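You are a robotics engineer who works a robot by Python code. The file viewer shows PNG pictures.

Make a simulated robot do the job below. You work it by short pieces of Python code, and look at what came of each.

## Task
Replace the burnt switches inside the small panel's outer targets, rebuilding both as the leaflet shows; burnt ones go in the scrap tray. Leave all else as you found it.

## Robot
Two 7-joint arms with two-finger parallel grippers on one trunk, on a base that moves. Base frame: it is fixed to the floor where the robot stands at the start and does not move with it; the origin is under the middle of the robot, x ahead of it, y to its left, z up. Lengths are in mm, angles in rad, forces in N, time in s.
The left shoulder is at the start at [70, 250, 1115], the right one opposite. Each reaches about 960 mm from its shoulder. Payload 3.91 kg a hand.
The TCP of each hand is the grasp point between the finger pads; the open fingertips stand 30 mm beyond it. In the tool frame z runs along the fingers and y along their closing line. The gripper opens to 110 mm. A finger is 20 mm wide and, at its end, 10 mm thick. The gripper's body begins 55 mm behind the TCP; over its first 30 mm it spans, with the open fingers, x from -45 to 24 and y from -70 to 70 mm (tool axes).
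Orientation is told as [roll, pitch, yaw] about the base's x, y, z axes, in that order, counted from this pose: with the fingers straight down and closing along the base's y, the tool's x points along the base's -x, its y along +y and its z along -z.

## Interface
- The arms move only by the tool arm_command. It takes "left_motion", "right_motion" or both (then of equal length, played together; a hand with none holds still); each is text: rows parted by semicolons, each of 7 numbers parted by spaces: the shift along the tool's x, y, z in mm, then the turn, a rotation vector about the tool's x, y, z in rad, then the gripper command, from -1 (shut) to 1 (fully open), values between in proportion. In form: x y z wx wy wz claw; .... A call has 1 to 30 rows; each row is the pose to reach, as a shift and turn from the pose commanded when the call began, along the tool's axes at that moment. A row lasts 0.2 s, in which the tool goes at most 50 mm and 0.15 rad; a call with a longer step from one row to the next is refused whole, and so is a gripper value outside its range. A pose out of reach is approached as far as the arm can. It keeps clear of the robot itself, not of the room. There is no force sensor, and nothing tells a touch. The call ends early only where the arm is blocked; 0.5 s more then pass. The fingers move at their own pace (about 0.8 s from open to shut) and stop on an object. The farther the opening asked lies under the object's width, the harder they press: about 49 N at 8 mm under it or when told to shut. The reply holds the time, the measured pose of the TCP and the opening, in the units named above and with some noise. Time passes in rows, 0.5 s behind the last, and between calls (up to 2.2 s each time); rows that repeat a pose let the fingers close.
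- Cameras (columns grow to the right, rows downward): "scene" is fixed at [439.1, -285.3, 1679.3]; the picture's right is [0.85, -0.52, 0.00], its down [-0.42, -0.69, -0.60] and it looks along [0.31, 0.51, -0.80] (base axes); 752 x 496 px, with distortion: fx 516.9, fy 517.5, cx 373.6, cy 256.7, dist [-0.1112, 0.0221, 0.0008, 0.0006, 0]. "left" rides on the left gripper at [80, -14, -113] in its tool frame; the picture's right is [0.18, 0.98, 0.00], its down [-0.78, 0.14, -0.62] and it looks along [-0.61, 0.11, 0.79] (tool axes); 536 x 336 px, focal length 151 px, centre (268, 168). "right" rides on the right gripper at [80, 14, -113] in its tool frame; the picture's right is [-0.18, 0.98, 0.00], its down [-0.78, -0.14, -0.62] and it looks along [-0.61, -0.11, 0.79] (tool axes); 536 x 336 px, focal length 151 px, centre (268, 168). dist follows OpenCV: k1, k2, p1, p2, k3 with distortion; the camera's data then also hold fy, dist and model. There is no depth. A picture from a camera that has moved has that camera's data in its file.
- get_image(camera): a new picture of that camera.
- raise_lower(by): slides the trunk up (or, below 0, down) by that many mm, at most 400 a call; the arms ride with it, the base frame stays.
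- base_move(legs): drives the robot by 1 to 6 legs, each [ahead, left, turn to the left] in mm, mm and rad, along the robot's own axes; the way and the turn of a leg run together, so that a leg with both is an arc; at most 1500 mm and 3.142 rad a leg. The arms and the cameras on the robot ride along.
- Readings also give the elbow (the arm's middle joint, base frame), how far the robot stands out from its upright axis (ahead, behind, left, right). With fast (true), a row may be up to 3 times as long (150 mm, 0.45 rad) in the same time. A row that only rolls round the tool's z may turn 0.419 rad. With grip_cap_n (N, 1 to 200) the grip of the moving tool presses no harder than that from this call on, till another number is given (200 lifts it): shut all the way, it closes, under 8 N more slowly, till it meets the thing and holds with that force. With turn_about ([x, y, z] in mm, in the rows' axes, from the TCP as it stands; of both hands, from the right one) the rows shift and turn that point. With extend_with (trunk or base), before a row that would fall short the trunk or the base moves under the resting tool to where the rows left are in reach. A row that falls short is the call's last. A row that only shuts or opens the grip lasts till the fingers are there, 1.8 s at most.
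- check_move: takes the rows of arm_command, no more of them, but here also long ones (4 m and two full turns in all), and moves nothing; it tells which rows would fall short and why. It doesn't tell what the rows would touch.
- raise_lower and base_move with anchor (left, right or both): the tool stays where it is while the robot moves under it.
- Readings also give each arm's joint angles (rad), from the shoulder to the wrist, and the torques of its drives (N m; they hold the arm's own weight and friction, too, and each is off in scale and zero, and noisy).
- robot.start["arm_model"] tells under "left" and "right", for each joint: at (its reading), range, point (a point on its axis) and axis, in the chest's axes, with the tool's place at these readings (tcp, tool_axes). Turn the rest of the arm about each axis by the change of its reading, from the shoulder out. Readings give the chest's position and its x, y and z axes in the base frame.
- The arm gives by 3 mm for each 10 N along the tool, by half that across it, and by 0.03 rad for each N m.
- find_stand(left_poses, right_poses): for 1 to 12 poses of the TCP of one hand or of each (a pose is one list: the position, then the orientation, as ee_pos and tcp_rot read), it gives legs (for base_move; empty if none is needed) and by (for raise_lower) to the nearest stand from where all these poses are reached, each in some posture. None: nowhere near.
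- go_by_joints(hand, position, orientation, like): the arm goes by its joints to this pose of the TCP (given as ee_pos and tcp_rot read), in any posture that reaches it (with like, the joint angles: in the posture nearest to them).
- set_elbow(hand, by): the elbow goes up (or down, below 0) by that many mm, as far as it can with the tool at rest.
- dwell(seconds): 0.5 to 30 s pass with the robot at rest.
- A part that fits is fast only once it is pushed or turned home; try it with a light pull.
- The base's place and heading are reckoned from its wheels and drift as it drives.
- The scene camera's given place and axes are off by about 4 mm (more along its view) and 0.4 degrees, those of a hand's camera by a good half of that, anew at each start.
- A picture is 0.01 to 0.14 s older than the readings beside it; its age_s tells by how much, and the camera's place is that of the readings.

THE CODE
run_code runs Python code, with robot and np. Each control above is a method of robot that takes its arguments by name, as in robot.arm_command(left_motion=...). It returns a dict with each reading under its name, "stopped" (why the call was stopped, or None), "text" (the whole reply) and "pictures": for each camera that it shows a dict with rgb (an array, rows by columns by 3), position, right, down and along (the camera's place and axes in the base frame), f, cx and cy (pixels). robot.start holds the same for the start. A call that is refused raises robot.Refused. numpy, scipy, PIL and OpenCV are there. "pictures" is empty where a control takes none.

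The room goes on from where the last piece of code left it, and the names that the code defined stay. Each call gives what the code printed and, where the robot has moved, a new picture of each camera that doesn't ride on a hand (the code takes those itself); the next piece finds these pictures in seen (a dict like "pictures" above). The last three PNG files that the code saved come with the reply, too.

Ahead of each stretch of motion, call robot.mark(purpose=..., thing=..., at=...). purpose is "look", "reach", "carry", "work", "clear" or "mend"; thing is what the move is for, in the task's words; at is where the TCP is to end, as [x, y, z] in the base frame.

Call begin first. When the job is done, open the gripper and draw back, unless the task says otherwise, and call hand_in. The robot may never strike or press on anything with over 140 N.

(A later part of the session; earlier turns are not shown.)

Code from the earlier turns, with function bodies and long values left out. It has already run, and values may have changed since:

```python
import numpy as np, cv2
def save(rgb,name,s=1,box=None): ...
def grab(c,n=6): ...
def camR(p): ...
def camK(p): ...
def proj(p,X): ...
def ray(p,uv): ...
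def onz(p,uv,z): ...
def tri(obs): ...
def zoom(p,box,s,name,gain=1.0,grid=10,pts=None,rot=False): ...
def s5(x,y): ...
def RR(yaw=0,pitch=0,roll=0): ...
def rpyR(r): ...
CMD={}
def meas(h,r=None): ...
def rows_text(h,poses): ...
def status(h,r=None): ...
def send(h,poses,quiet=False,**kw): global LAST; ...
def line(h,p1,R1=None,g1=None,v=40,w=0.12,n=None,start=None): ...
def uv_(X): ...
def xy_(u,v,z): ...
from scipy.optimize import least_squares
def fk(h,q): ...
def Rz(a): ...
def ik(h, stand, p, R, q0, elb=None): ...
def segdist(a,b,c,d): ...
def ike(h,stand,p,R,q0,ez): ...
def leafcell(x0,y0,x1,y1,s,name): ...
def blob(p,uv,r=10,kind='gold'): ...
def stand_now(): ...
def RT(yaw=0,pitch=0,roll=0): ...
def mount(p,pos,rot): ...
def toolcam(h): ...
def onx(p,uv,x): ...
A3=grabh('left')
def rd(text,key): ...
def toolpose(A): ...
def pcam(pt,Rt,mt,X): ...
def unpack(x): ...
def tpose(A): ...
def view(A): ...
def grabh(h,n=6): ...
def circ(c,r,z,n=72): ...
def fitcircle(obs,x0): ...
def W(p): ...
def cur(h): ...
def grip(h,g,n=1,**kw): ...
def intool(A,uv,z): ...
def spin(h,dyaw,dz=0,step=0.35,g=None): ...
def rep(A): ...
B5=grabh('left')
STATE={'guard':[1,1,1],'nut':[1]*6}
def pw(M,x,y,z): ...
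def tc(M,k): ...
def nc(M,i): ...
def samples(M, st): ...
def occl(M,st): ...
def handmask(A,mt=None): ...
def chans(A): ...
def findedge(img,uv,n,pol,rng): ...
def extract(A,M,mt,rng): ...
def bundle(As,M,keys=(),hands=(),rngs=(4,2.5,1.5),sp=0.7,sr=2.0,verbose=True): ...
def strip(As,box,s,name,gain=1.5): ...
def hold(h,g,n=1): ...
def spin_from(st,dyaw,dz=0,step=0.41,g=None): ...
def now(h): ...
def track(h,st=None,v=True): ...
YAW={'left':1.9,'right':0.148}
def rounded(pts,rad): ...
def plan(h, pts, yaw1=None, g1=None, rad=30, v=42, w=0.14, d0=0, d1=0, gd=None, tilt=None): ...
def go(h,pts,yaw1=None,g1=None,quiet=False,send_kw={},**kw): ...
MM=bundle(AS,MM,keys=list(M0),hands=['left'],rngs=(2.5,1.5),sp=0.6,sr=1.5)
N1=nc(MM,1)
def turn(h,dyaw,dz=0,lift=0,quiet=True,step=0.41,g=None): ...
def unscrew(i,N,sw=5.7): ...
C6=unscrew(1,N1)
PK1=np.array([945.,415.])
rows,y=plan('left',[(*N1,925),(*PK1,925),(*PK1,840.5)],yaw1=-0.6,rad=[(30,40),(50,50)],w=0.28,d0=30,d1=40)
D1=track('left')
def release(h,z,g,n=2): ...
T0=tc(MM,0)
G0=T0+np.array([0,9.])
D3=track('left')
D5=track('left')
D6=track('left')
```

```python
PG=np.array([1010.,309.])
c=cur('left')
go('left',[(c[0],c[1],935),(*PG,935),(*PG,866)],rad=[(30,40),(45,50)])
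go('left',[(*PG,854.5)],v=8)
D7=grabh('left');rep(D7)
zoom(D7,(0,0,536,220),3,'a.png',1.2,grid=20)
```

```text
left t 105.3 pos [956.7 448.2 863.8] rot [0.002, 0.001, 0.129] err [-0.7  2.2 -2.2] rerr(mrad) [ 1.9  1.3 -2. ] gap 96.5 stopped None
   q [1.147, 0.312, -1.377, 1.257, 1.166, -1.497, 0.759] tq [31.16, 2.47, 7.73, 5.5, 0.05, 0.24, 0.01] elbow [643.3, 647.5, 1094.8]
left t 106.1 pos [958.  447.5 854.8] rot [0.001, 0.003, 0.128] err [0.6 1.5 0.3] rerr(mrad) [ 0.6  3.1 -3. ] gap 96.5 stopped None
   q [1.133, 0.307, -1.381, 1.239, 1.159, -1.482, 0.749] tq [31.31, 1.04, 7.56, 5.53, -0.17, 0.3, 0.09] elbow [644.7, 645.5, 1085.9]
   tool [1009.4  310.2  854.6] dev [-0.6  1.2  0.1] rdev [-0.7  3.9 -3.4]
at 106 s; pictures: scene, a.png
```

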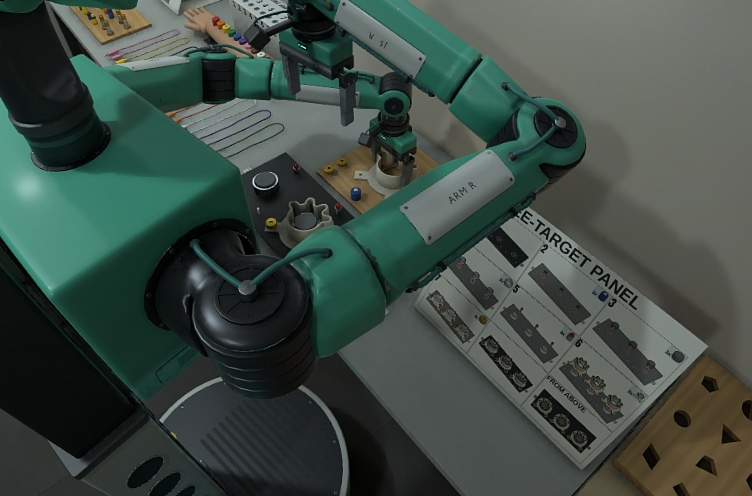

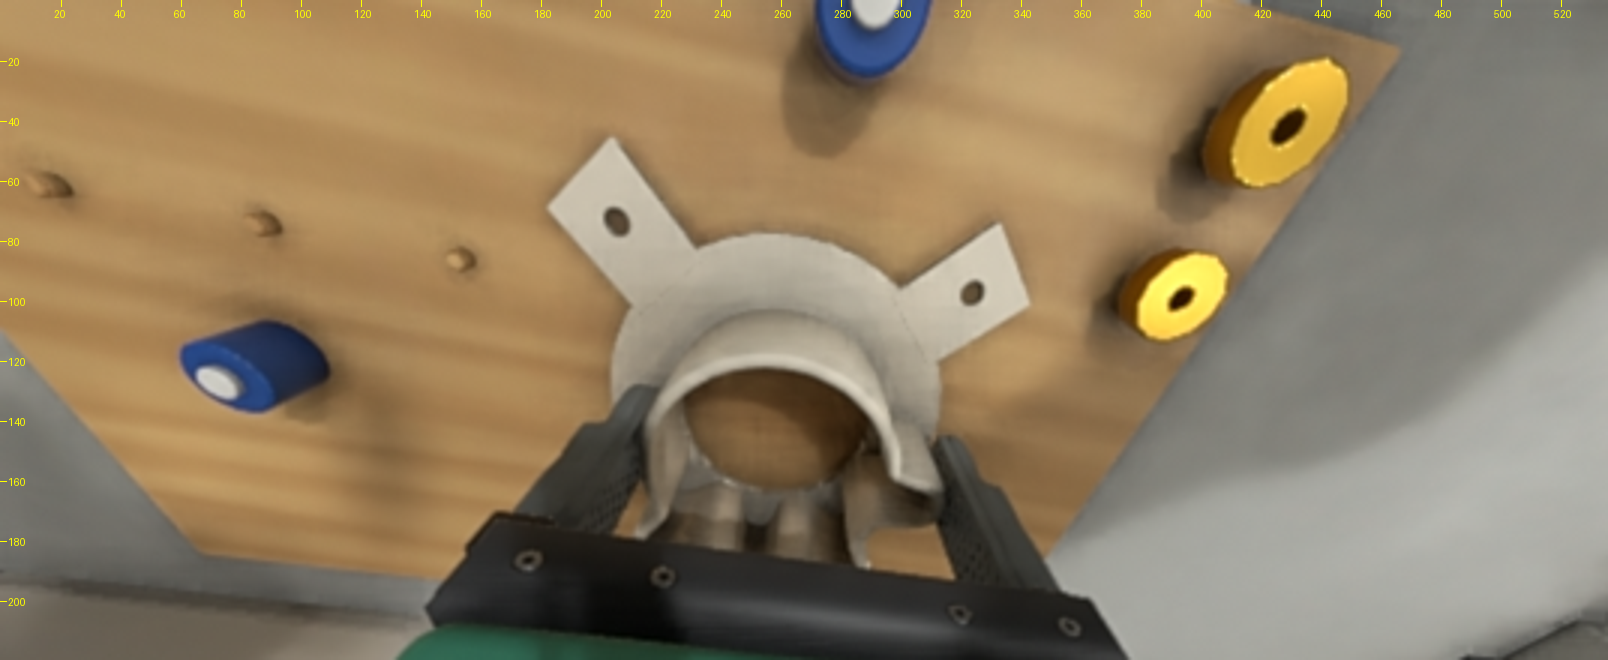

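```python
go('left',[(*PG,851)],v=8)
D8=grabh('left');rep(D8)
a=D7['rgb'][0:130,330:480];b=D8['rgb'][0:130,330:480]
print(blob(D7,(391,98),22),blob(D8,(391,98),22))
zoom(D8,(0,0,536,220),3,'a.png',1.2,grid=20)
```

```text
left t 106.6 pos [958.4 447.5 854.7] rot [-0.001, 0.002, 0.125] err [1.  1.5 3.7] rerr(mrad) [-1.2  1.9 -6. ] gap 96.5 stopped None
   q [1.131, 0.304, -1.379, 1.232, 1.161, -1.482, 0.744] tq [27.4, 1.47, 5.46, 4.69, 0.04, 0.19, -0.08] elbow [641.5, 645.6, 1090.5]
   tool [1009.9  310.4  854.6] dev [-0.1  1.4  3.6] rdev [-2.2  2.8 -5.8]
[390.3  97.5] [391.3  96.8]
at 107 s; pictures: scene, a.png
```

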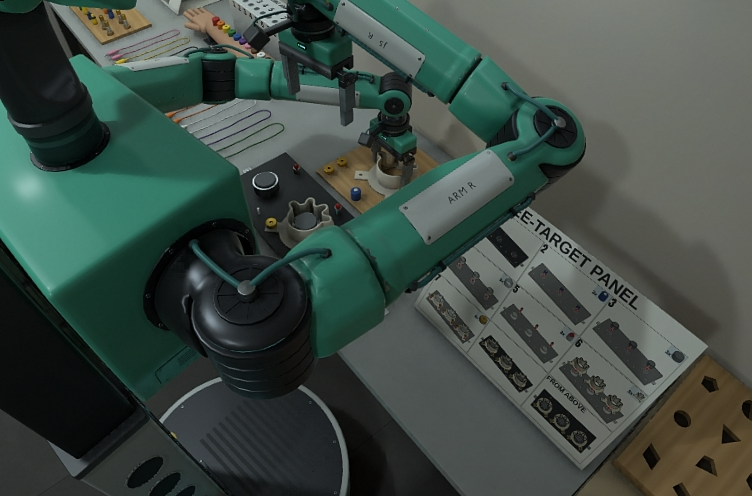

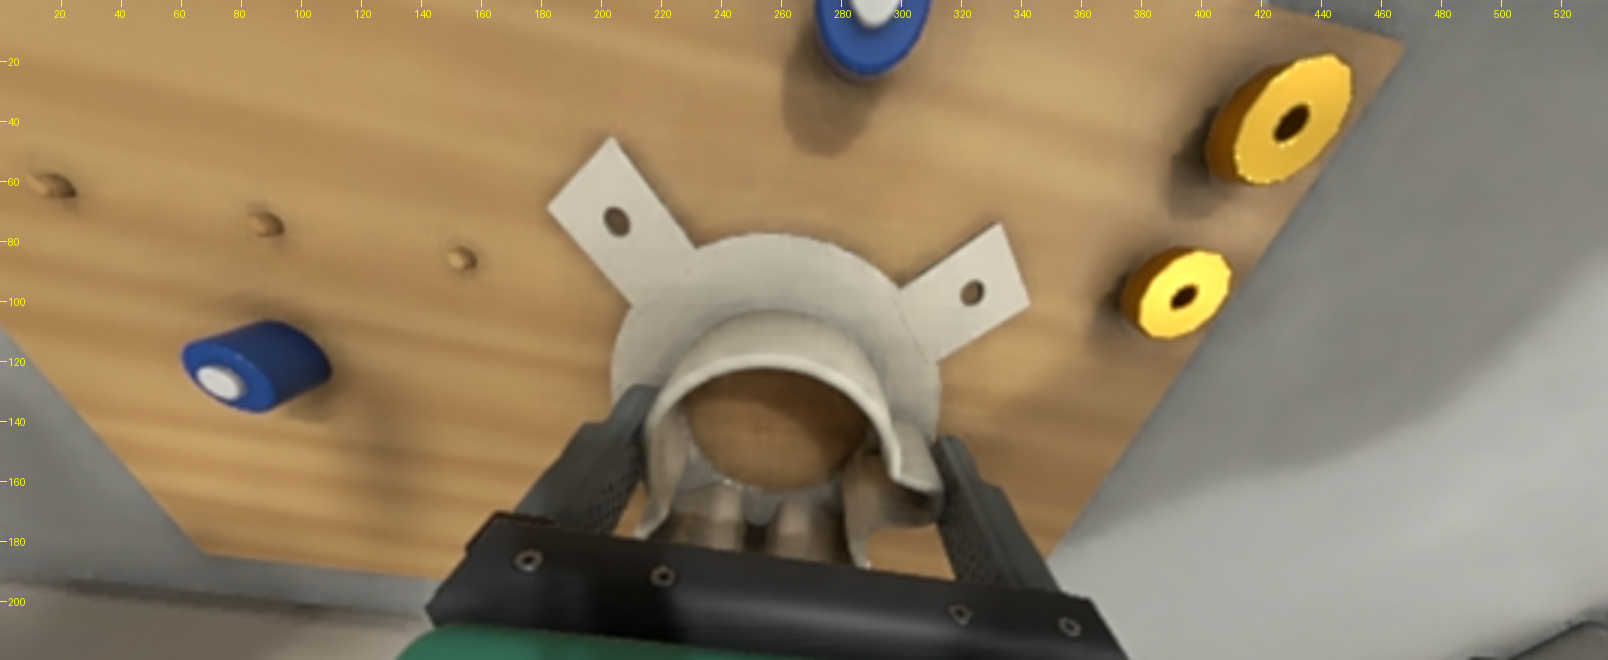

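```python
robot.mark(purpose='clear',thing='left target, guard',at=W([*PG,930]).tolist())
release('left',854.3,110)
D9=grabh('left');rep(D9)
robot.mark(purpose='reach',thing='left target, ring',at=W([*T0,855]).tolist())
go('left',[(*PG,935),(*T0,935),(*T0,895)],yaw1=-3.85,g1=76,rad=[(35,50),(30,40)],w=0.3,d0=55,d1=5,gd=(80,300))
E1=track('left')
zoom(E1,(170,40,370,200),7,'b.png',1.4)
zoom(seen['scene'] if False else grab('scene',6),(235,150,315,220),12,'a.png',1.5)
```

```text
tool [1009.7  309.1  854. ] dev [-0.3  0.1 -0.3] rdev [-0.5  3.3  1.6]
left t 111.9 pos [686.2 563.6 894.2] rot [-0.001, 0.004, 2.573] err [ 0.5  1.3 -0.8] rerr(mrad) [-1.3 -3.9  0.8] gap 76.2 stopped None
   q [1.269, 1.035, -1.698, 2.159, 1.215, -1.339, -2.82] tq [18.97, 6.29, 7.04, 4.63, 0.07, 0.22, -0.01] elbow [441.5, 827.1, 1177.6]
n 204 mad 0.08 tool [758.  463.6 894.3] dev [ 1.   1.7 -0.7] rdev [-2.5 -1.2  4.3] dp [0.4 0.7 0.6] sd [0.2 0.2 0.1]
at 112 s; pictures: scene, b.png, a.png
```

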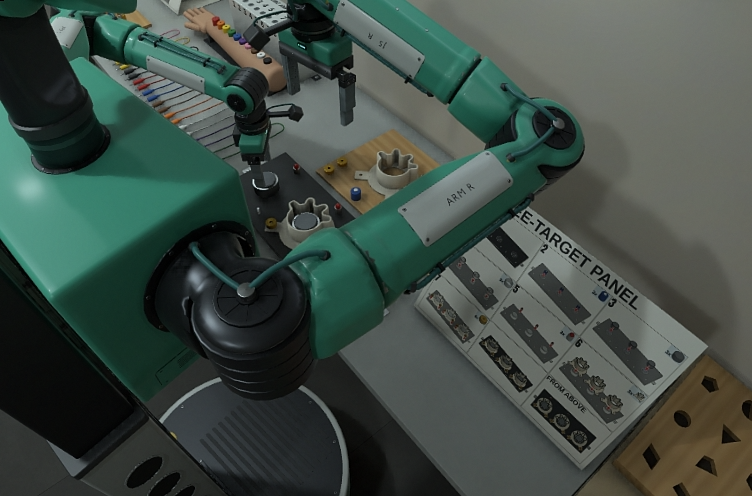

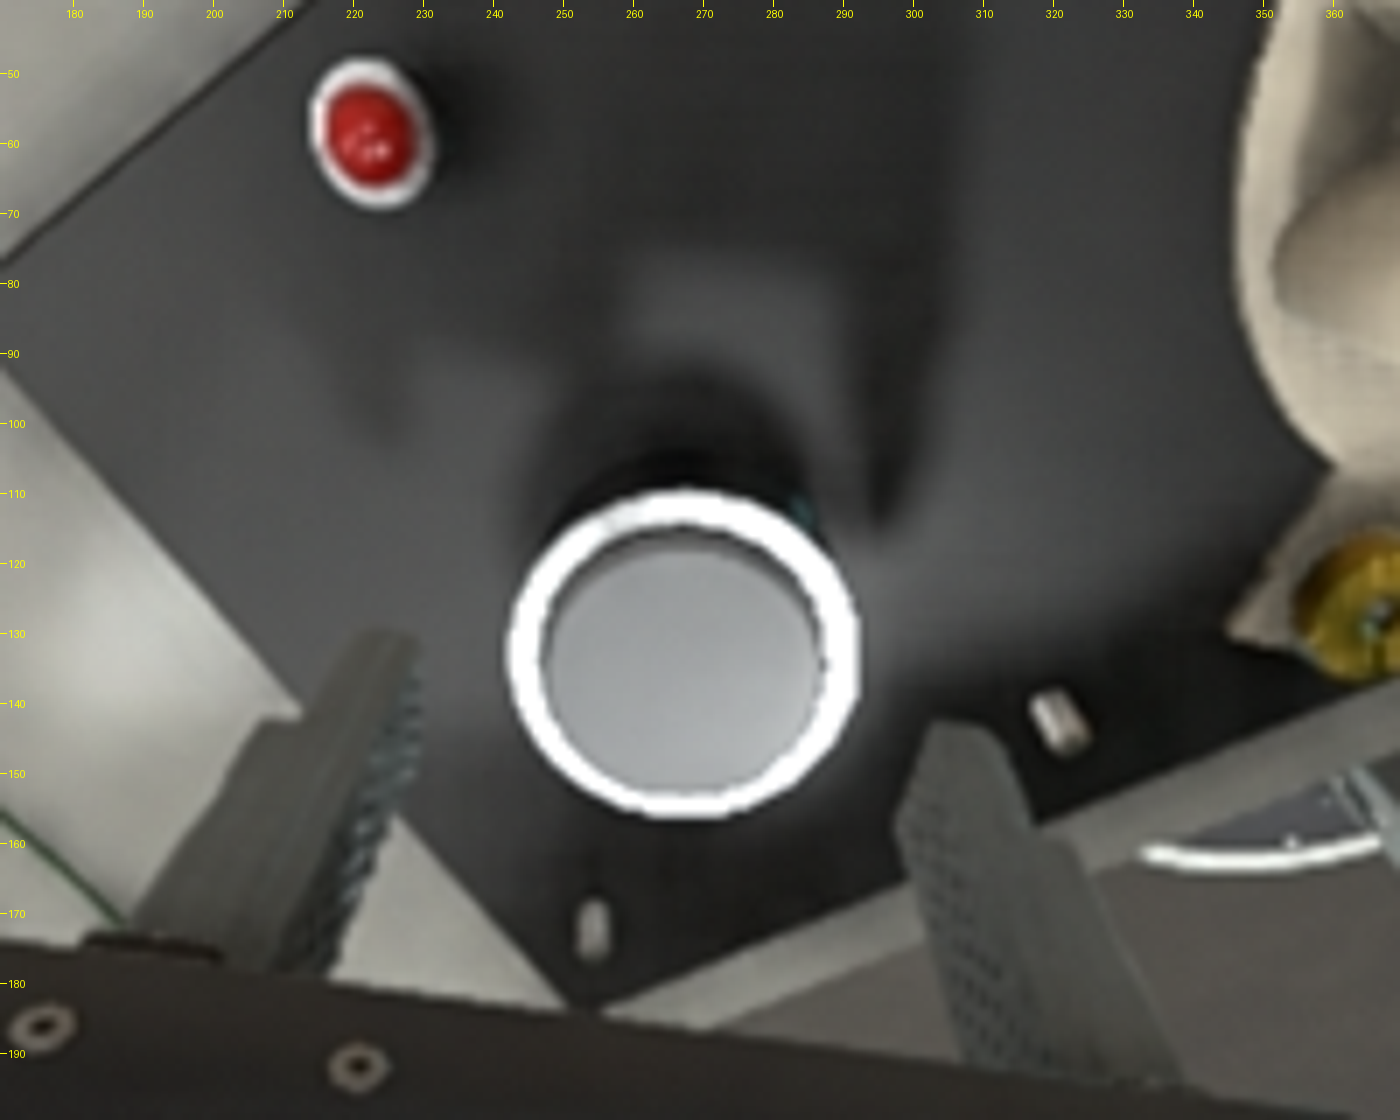

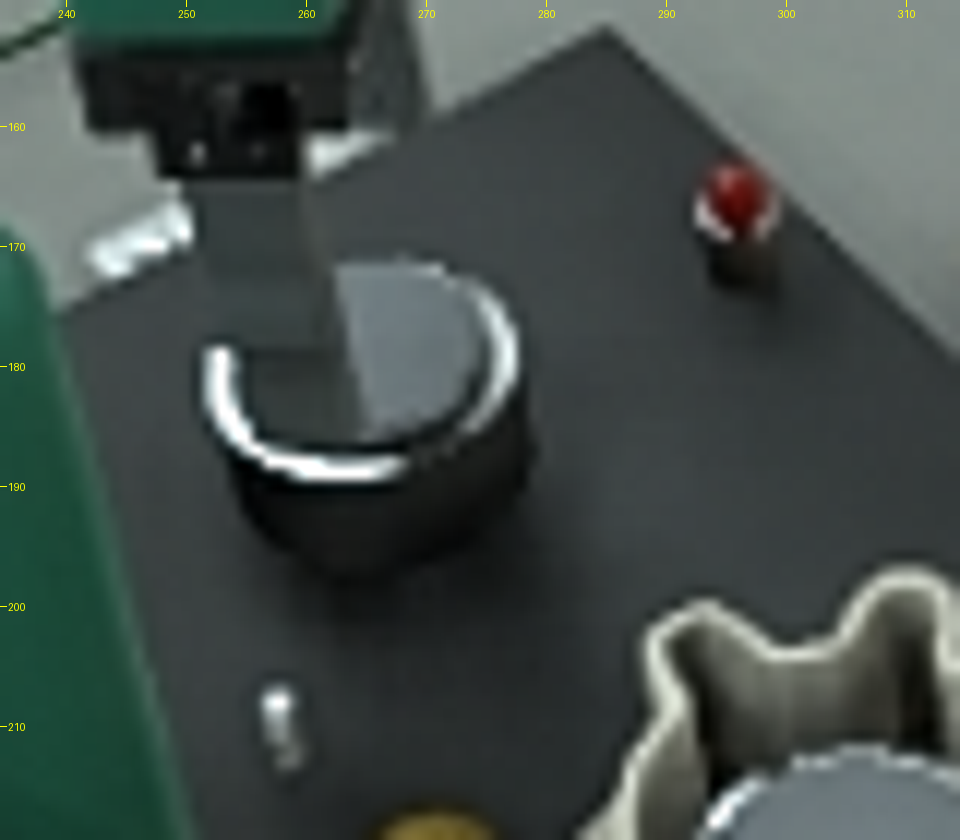

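```python
def circ_edges(A,c,r,z,pol,rng=2,ang=None,ch=0,n=60,mask=True,img=None):
    Vv=view(A);a=np.linspace(0,2*np.pi,n,endpoint=False) if ang is None else np.radians(np.array(ang,float))
    X=np.c_[c[0]+r*np.cos(a),c[1]+r*np.sin(a),z+0*a];uv=proj(Vv,X)
    T=proj(Vv,X+.3*np.c_[-np.sin(a),np.cos(a),0*a])-uv;N=proj(Vv,X+.3*np.c_[np.cos(a),np.sin(a),0*a])-uv
    nn=np.c_[T[:,1],-T[:,0]];nn/=np.linalg.norm(nn,axis=1,keepdims=True);nn*=np.sign((nn*N).sum(1))[:,None]
    E,S=findedge(chans(A)[ch] if img is None else img,uv,nn,None if pol==0 else np.full(len(a),pol),rng)
    ok=(S>5)&(uv[:,0]>3)&(uv[:,0]<532)&(uv[:,1]>3)&(uv[:,1]<332)
    if mask:
        ui=np.clip(np.round(uv).astype(int),0,[535,335]);ok&=handmask(A)[ui[:,1],ui[:,0]]==0
    return E[ok]
def fitc(As,x0,pol,free=(0,1,2,3),rngs=(3,2,1.5),**kw):
    x0=np.array(x0,float);free=list(free)
    for rng in rngs:
        Es=[circ_edges(A,x0[:2],x0[3],x0[2],pol,rng,**kw) for A in As];Vs=[view(A) for A in As]
        def f(y):
            x=x0.copy();x[free]=y
            return np.concatenate([np.linalg.norm(onz(Vv,E,x[2])[:,:2]-x[:2],axis=1)-x[3] for Vv,E in zip(Vs,Es) if len(E)])
        s=least_squares(f,x0[free],loss='cauchy',f_scale=0.3*rng);x0[free]=s.x
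    return x0,np.median(np.abs(s.fun)),Es
print(T0)
x,m,Es=fitc([E1],[*T0,843,29],-1,free=(0,1,3));print(x,m)
x,m,Es=fitc([E1,A3,B5,D3],[*T0,843,29],-1);print(x,m)
x,m,Es2=fitc([E1],[*T0,846,22],0,free=(0,1,3));print(x,m)
print('stud',tri([(view(E1),(254.2,174.3)),(view(D5),(325.5,99.5))]),tri([(view(E1),(322,144.3)),(view(D5),(198.3,73.8))]),nc(MM,0),nc(MM,1))
```

```text
[757.  461.9]
[758.2 461.3 843.   29.5] 0.10345241231821589
[757.  462.1 839.3  29.8] 0.14278073138548564
[755.5 463.  846.   24.9] 0.5110455239849738
stud (array([703.5, 517.4, 826.4]), [array([-0.2,  0.1]), array([-0.4, -0.2])]) (array([702.2, 407.1, 826.5]), [array([ 0.5, -0. ]), array([0.8, 0.4])]) [702.3 517.5] [701.4 407.1]
at 112 s; pictures: none, as the robot has not moved
```

```python
go('left',[(T0[0],T0[1]-0.5,851)],g1=72,v=22,quiet=True)
E2=track('left')
grip('left',0)
robot.mark(purpose='work',thing='left target, ring',at=W([*T0,860]).tolist())
go('left',[(*T0,855.5)],v=8)
E3=track('left')
strip([E2,E3],(210,100,325,190),6,'a.png',1.3)
```

```text
n 122 mad 0.06 tool [756.5 460.9 849.2] dev [-0.5 -0.5 -1.8] rdev [-1.9 -0.9  2.6] dp [0.2 0.4 0. ] sd [0.1 0.2 0.1]
left t 114.1 pos [685.8 561.6 847.8] rot [0.005, 0.002, 2.574] err [ 0.  -0.2 -3.2] rerr(mrad) [-5.3  1.   1.8] gap 56.9 stopped None
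   q [1.204, 1.002, -1.747, 2.096, 1.14, -1.26, -2.815] tq [18.46, 7.37, 6.65, 5.29, -0.15, 0.15, -0.01] elbow [449.4, 822.6, 1161.9]
left t 114.6 pos [685.6 561.8 854.6] rot [0.005, 0.002, 2.574] err [-0.1 -0.5 -0.9] rerr(mrad) [-5.3  1.   1.8] gap 56.9 stopped None
   q [1.211, 1.005, -1.744, 2.103, 1.148, -1.267, -2.815] tq [19.07, 7.47, 6.96, 5.37, 0.04, 0.04, 0.0] elbow [447.3, 822.8, 1164.7]
n 128 mad 0.06 tool [756.5 461.6 854.2] dev [-0.5 -0.3 -1.3] rdev [-5.7  1.7  3.9] dp [-0.3 -0.1 -0.1] sd [0.1 0.2 0.1]
at 115 s; pictures: scene, a.png
```

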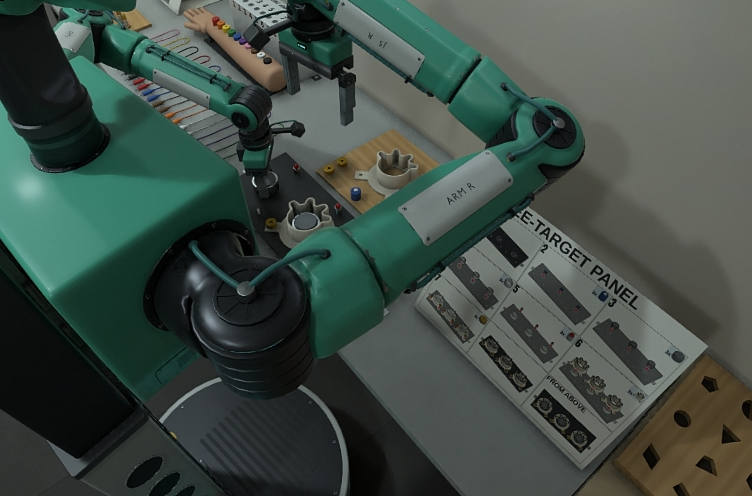

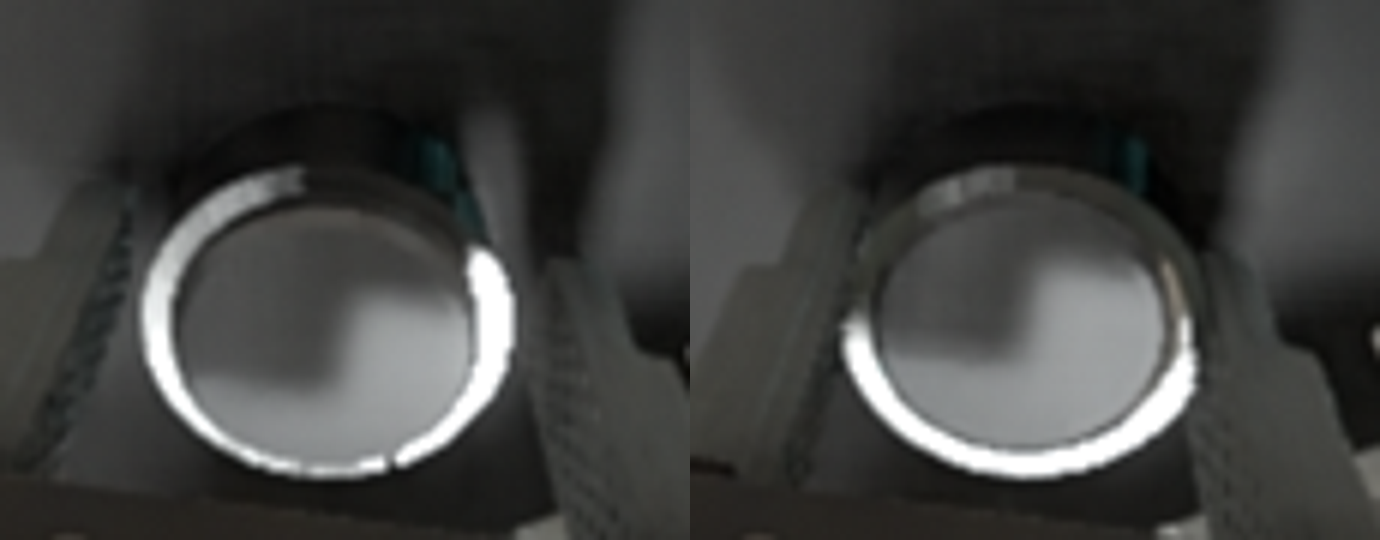

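```python
PRG=np.array([1025.,405.])
robot.mark(purpose='carry',thing='left target, ring',at=W([*PRG,845]).tolist())
go('left',[(*T0,895)],v=25,quiet=True)
E4=track('left')
go('left',[(*T0,925),(*PRG,925),(*PRG,844)],yaw1=-1.57,rad=[(30,40),(45,45)],w=0.28,d0=10,d1=60)
E5=grabh('left');rep(E5)
zoom(E4,(170,40,370,200),6,'b.png',1.6)
zoom(E5,(0,0,536,220),3,'a.png',1.2,grid=20)
zoom(grab('scene',6),(235,150,315,220),12,'c.png',1.5)
```

```text
n 200 mad 0.09 tool [757.4 461.  895.4] dev [ 0.4 -0.9  0.4] rdev [-7.2  1.   3.6] dp [0.2 0.6 0. ] sd [0.2 0.2 0.2]
left t 118.5 pos [959.4 541.9 844.1] rot [0.003, 0.005, -1.429] err [ 0.4 -1.2  0.1] rerr(mrad) [ 5.4 -2.3  2. ] gap 56.8 stopped None
   q [1.197, 0.431, -1.485, 1.183, 1.274, -1.375, -0.948] tq [30.49, 4.58, 6.79, 3.77, -0.25, -0.02, 0.02] elbow [625.0, 688.7, 1113.6]
   tool [1024.8  403.3  844.3] dev [-0.2 -1.7  0.3] rdev [ 4.7 -2.2  1.1]
at 119 s; pictures: scene, b.png, a.png, c.png
```

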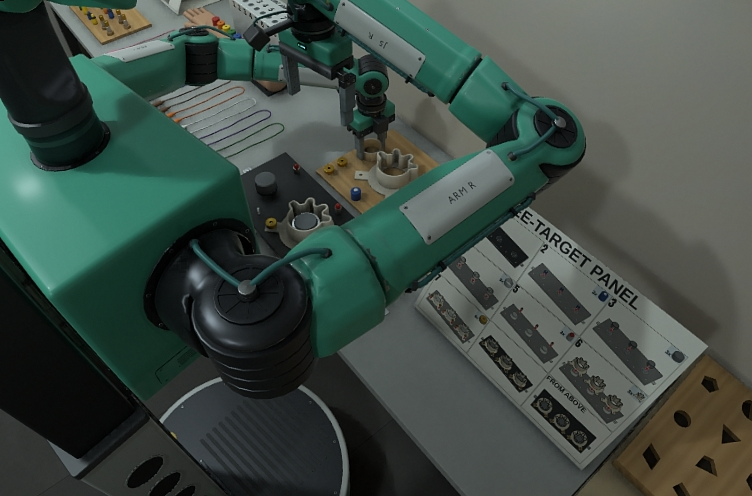

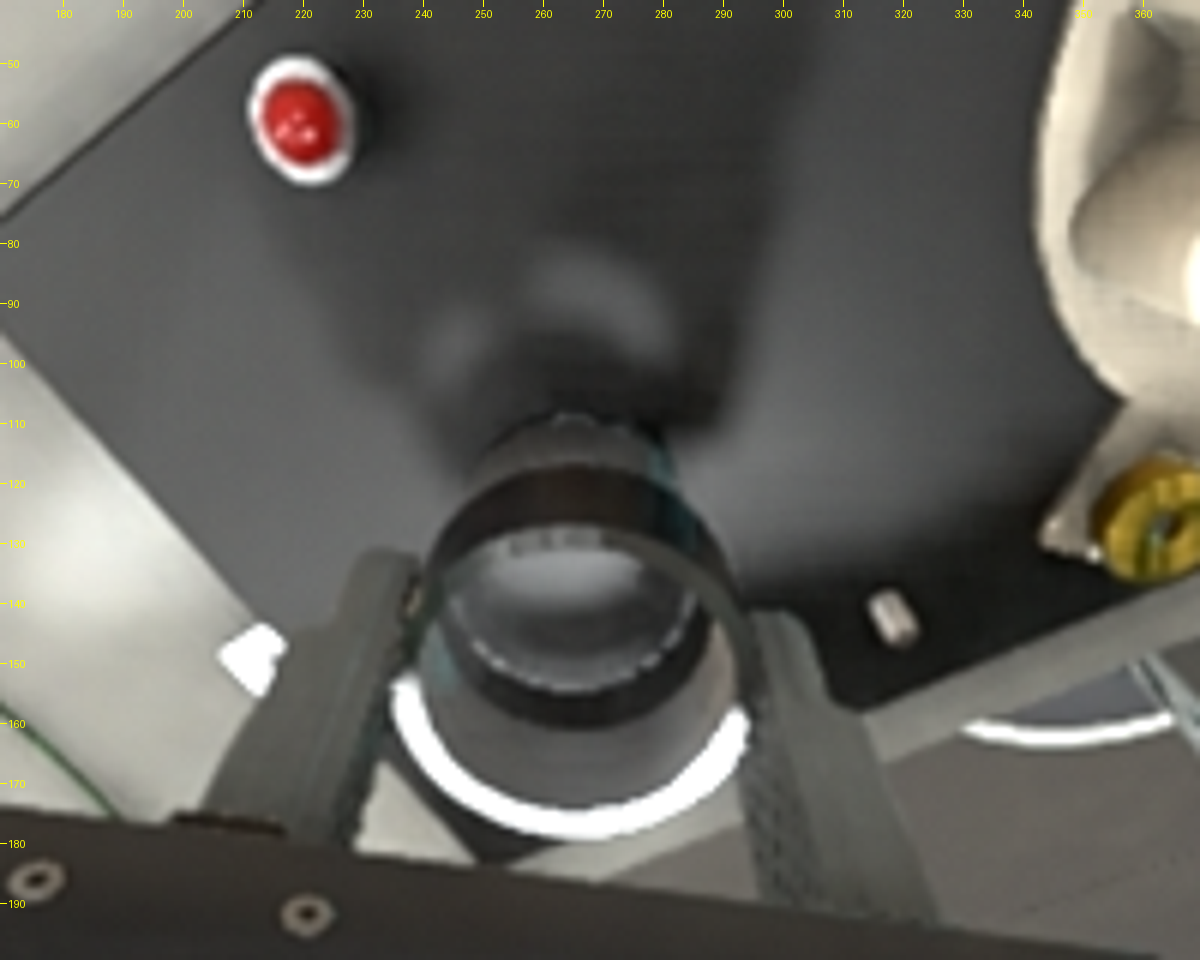

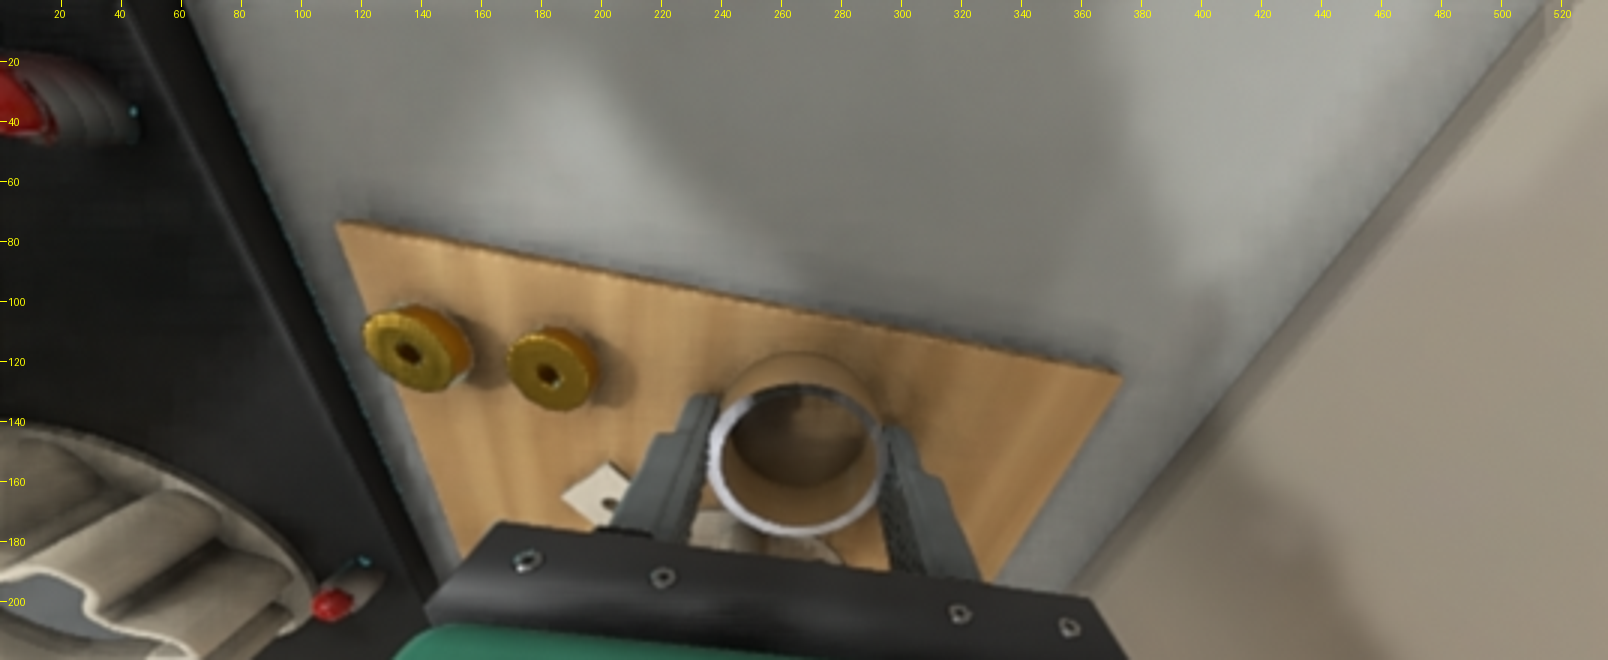

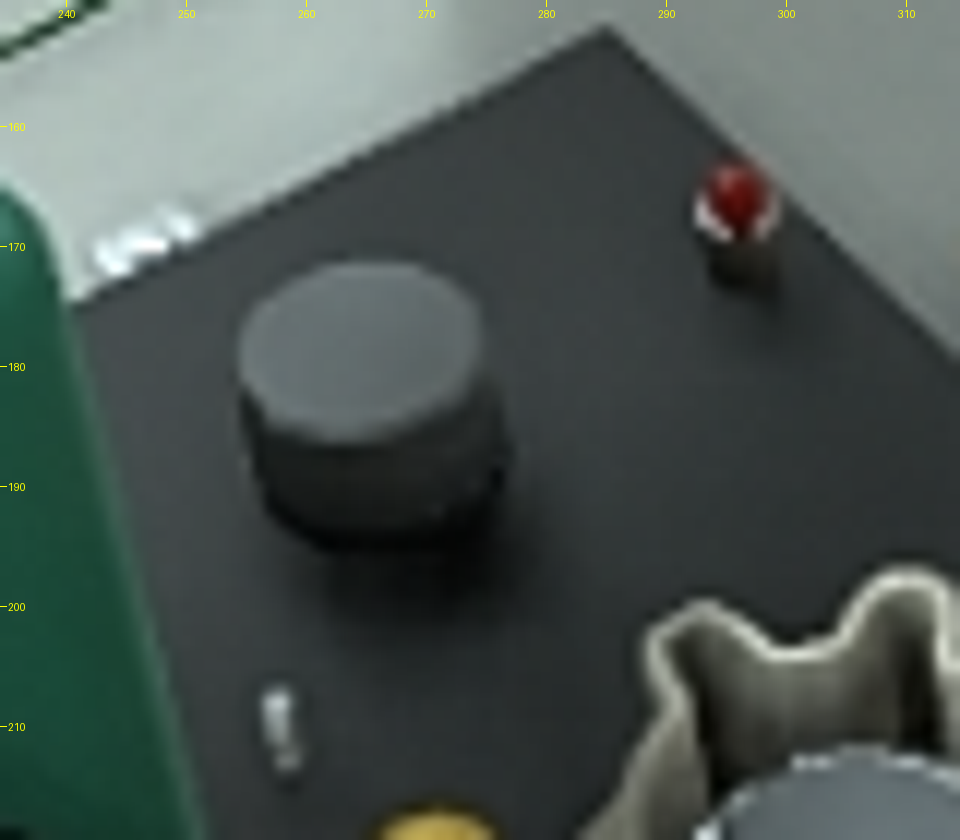

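```python
robot.mark(purpose='clear',thing='left target, ring',at=W([*PRG,920]).tolist())
release('left',843,70)
E6=grabh('left');rep(E6)
robot.mark(purpose='reach',thing='left target, cap',at=W([*T0,856]).tolist())
go('left',[(*PRG,925),(*T0,925),(*T0,890)],g1=64,rad=[(40,45),(30,40)])
F1=track('left')
x,m,Es=fitc([F1,E1,D3],[*T0,844,24],0);print(x,m)
x,m,Es=fitc([F1],[*T0,844,24],-1,free=(0,1,3));print(x,m)
zoom(F1,(200,70,340,190),8,'b.png',1.8,pts=Es[0])
strip([E5,E6],(210,100,325,190),6,'a.png',1.3)
```

```text
tool [1024.9  404.2  843.2] dev [-0.1 -0.8  0.2] rdev [4.  0.4 1.6]
left t 122.1 pos [685.6 562.4 888.5] rot [-0.002, -0.004, -1.43] err [-0.1  0.1 -1.5] rerr(mrad) [-4.2  1.4  1. ] gap 64.2 stopped None
   q [1.101, 1.037, -1.525, 2.149, 1.169, -1.401, -0.574] tq [18.33, 9.76, 7.02, 5.52, 0.06, 0.04, 0.04] elbow [432.7, 822.8, 1151.8]
n 91 mad 0.08 tool [756.8 462.8 889.3] dev [-0.2  1.  -0.7] rdev [-3.7  0.6  0.6] dp [0.1 0.  0.3] sd [0.2 0.2 0.2]
[756.8 462.2 846.4  25.8] 0.838261446313588
[757.1 462.4 844.   24.8] 0.1801855911589456
at 122 s; pictures: scene, b.png, a.png
```

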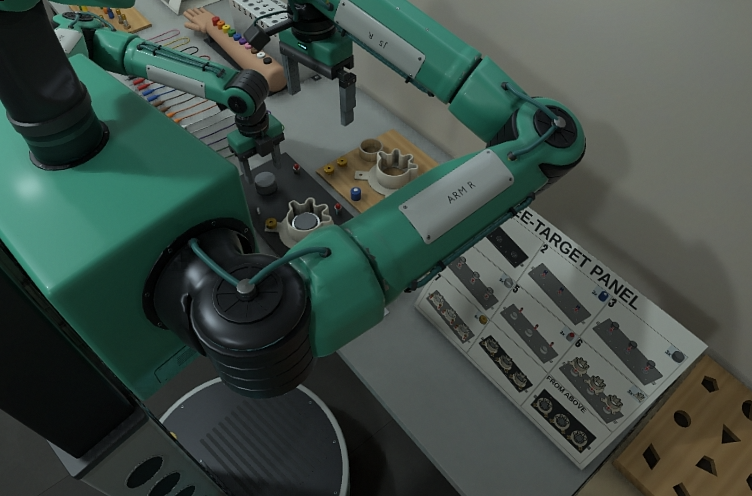

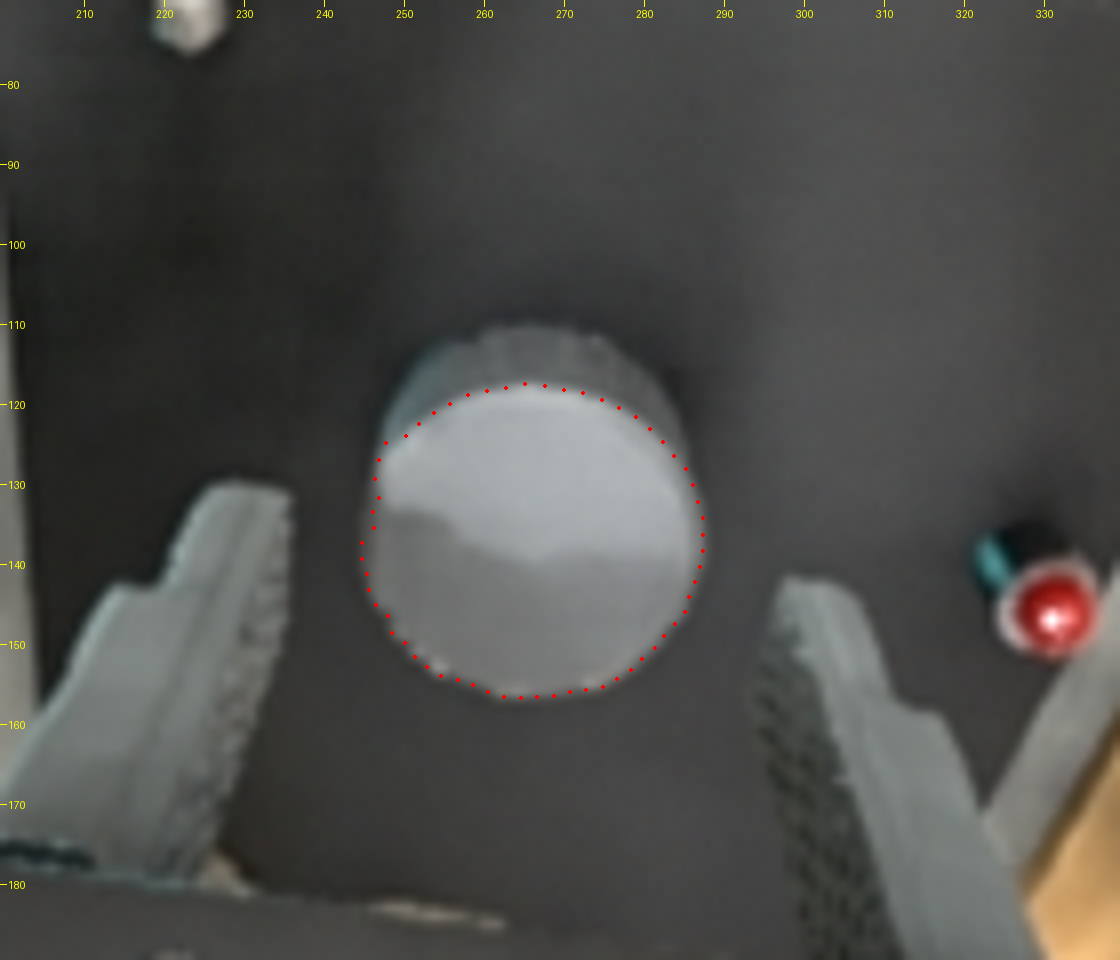

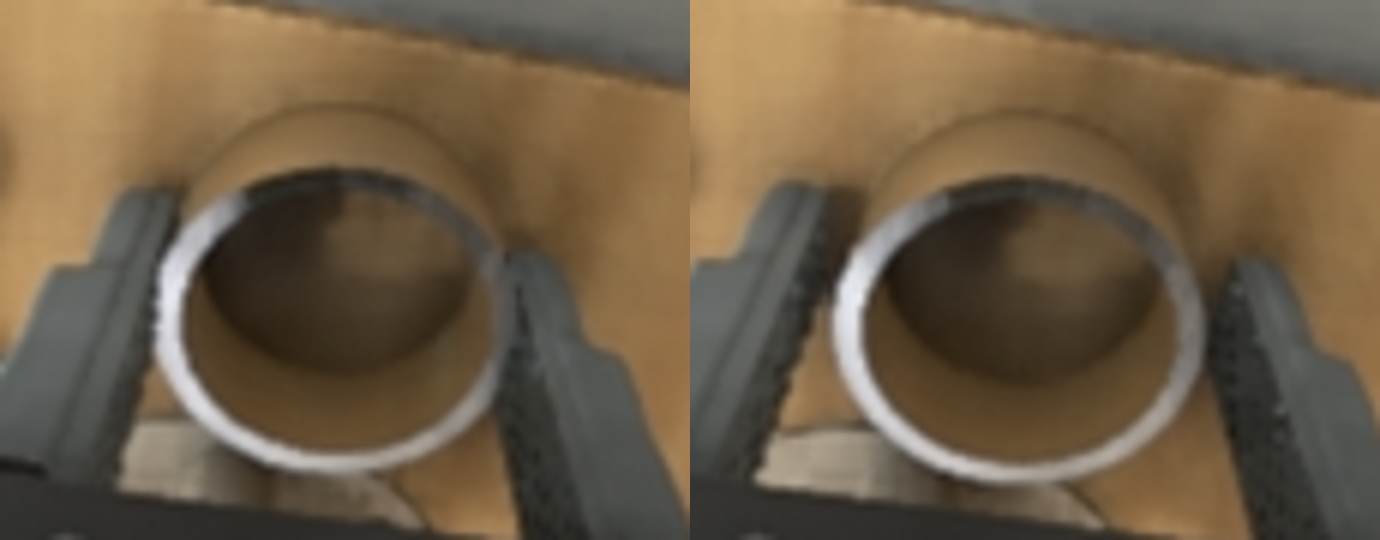

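```python
go('left',[(T0[0],T0[1]-0.3,858)],v=20,quiet=True)
F2=track('left')
grip('left',0)
F3=track('left')
robot.mark(purpose='work',thing='left target, cap',at=W([*T0,865]).tolist())
go('left',[(*cur('left')[:2],863)],v=8)
F4=track('left')
strip([F3,F4],(210,100,325,190),6,'a.png',1.5)
```

```text
n 91 mad 0.06 tool [757.  460.3 857. ] dev [-0.  -1.3 -1. ] rdev [-4.2  0.4  1.1] dp [ 0.3 -1.5  0.2] sd [0.2 0.1 0.2]
left t 124.1 pos [685.6 562.3 857. ] rot [-0.002, -0.002, -1.43] err [-0.2  0.3 -1. ] rerr(mrad) [-2.3  1.7  1. ] gap 48.9 stopped None
   q [1.073, 1.011, -1.574, 2.105, 1.119, -1.346, -0.569] tq [17.79, 9.94, 6.85, 5.94, 0.05, 0.18, -0.01] elbow [436.0, 817.5, 1138.5]
n 101 mad 0.07 tool [757.2 460.4 856.8] dev [ 0.2 -1.1 -1.2] rdev [-3.1  0.3  0.5] dp [ 0.3 -1.6  0.2] sd [0.2 0.1 0.2]
left t 124.6 pos [685.8 561.7 861.6] rot [-0.002, -0.002, -1.43] err [ 0.  -0.3 -1.4] rerr(mrad) [-2.3  1.7  1. ] gap 48.9 stopped None
   q [1.08, 1.014, -1.569, 2.112, 1.126, -1.353, -0.571] tq [18.35, 9.37, 6.65, 5.68, -0.03, -0.01, -0.02] elbow [437.2, 820.3, 1138.4]
n 102 mad 0.07 tool [757.4 460.8 861.9] dev [ 0.4 -0.8 -1.1] rdev [-2.7  0.8  0.9] dp [ 0.7 -0.6  0. ] sd [0.2 0.1 0.2]
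at 125 s; pictures: scene, a.png
```

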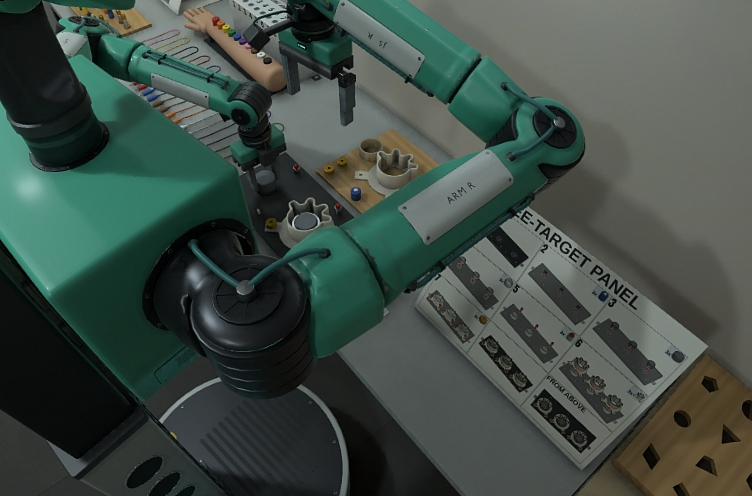

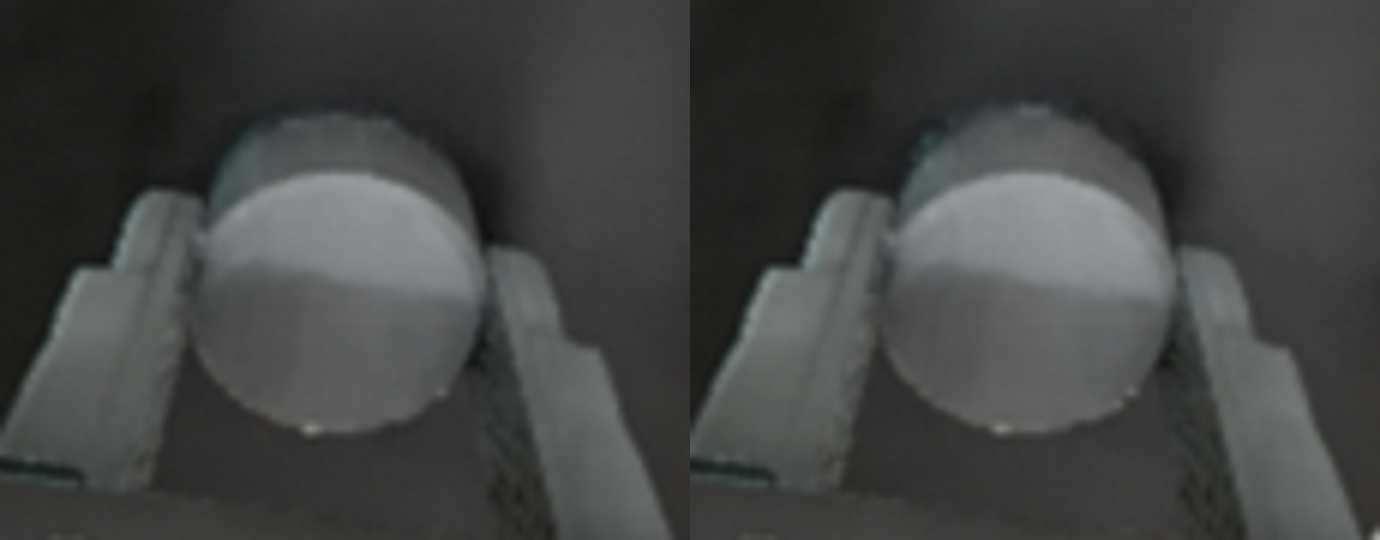

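```python
c=cur('left')
robot.mark(purpose='carry',thing='left target, cap',at=W([757,680,915]).tolist())
go('left',[(c[0],c[1],915),(757,680,915)],yaw1=-0.2,rad=[(20,30)],d0=40,w=0.2)
F5=track('left')
PR3=grabh('right')
zoom(F5,(40,60,240,200),7,'a.png',1.6)
zoom(PR3,(310,40,400,120),12,'b.png',1.6)
zoom(grab('scene',8),(235,150,315,220),12,'c.png',1.7)
```

```text
left t 127.2 pos [655.9 777.3 915.8] rot [0.0, 0.002, -0.06] err [ 0.4 -1.   0.8] rerr(mrad) [0.1 2.  1. ] gap 48.9 stopped None
   q [1.052, 1.389, -1.368, 1.916, 1.374, -1.312, 0.197] tq [13.66, 14.45, 7.9, 2.71, 0.01, 0.24, -0.01] elbow [303.2, 846.1, 1204.9]
n 159 mad 0.17 tool [757.2 678.9 916. ] dev [ 0.2 -1.2  1. ] rdev [0.1 1.6 2.5] dp [0.8 0.3 0.2] sd [0.4 0.2 0.5]
at 127 s; pictures: scene, a.png, b.png, c.png
```

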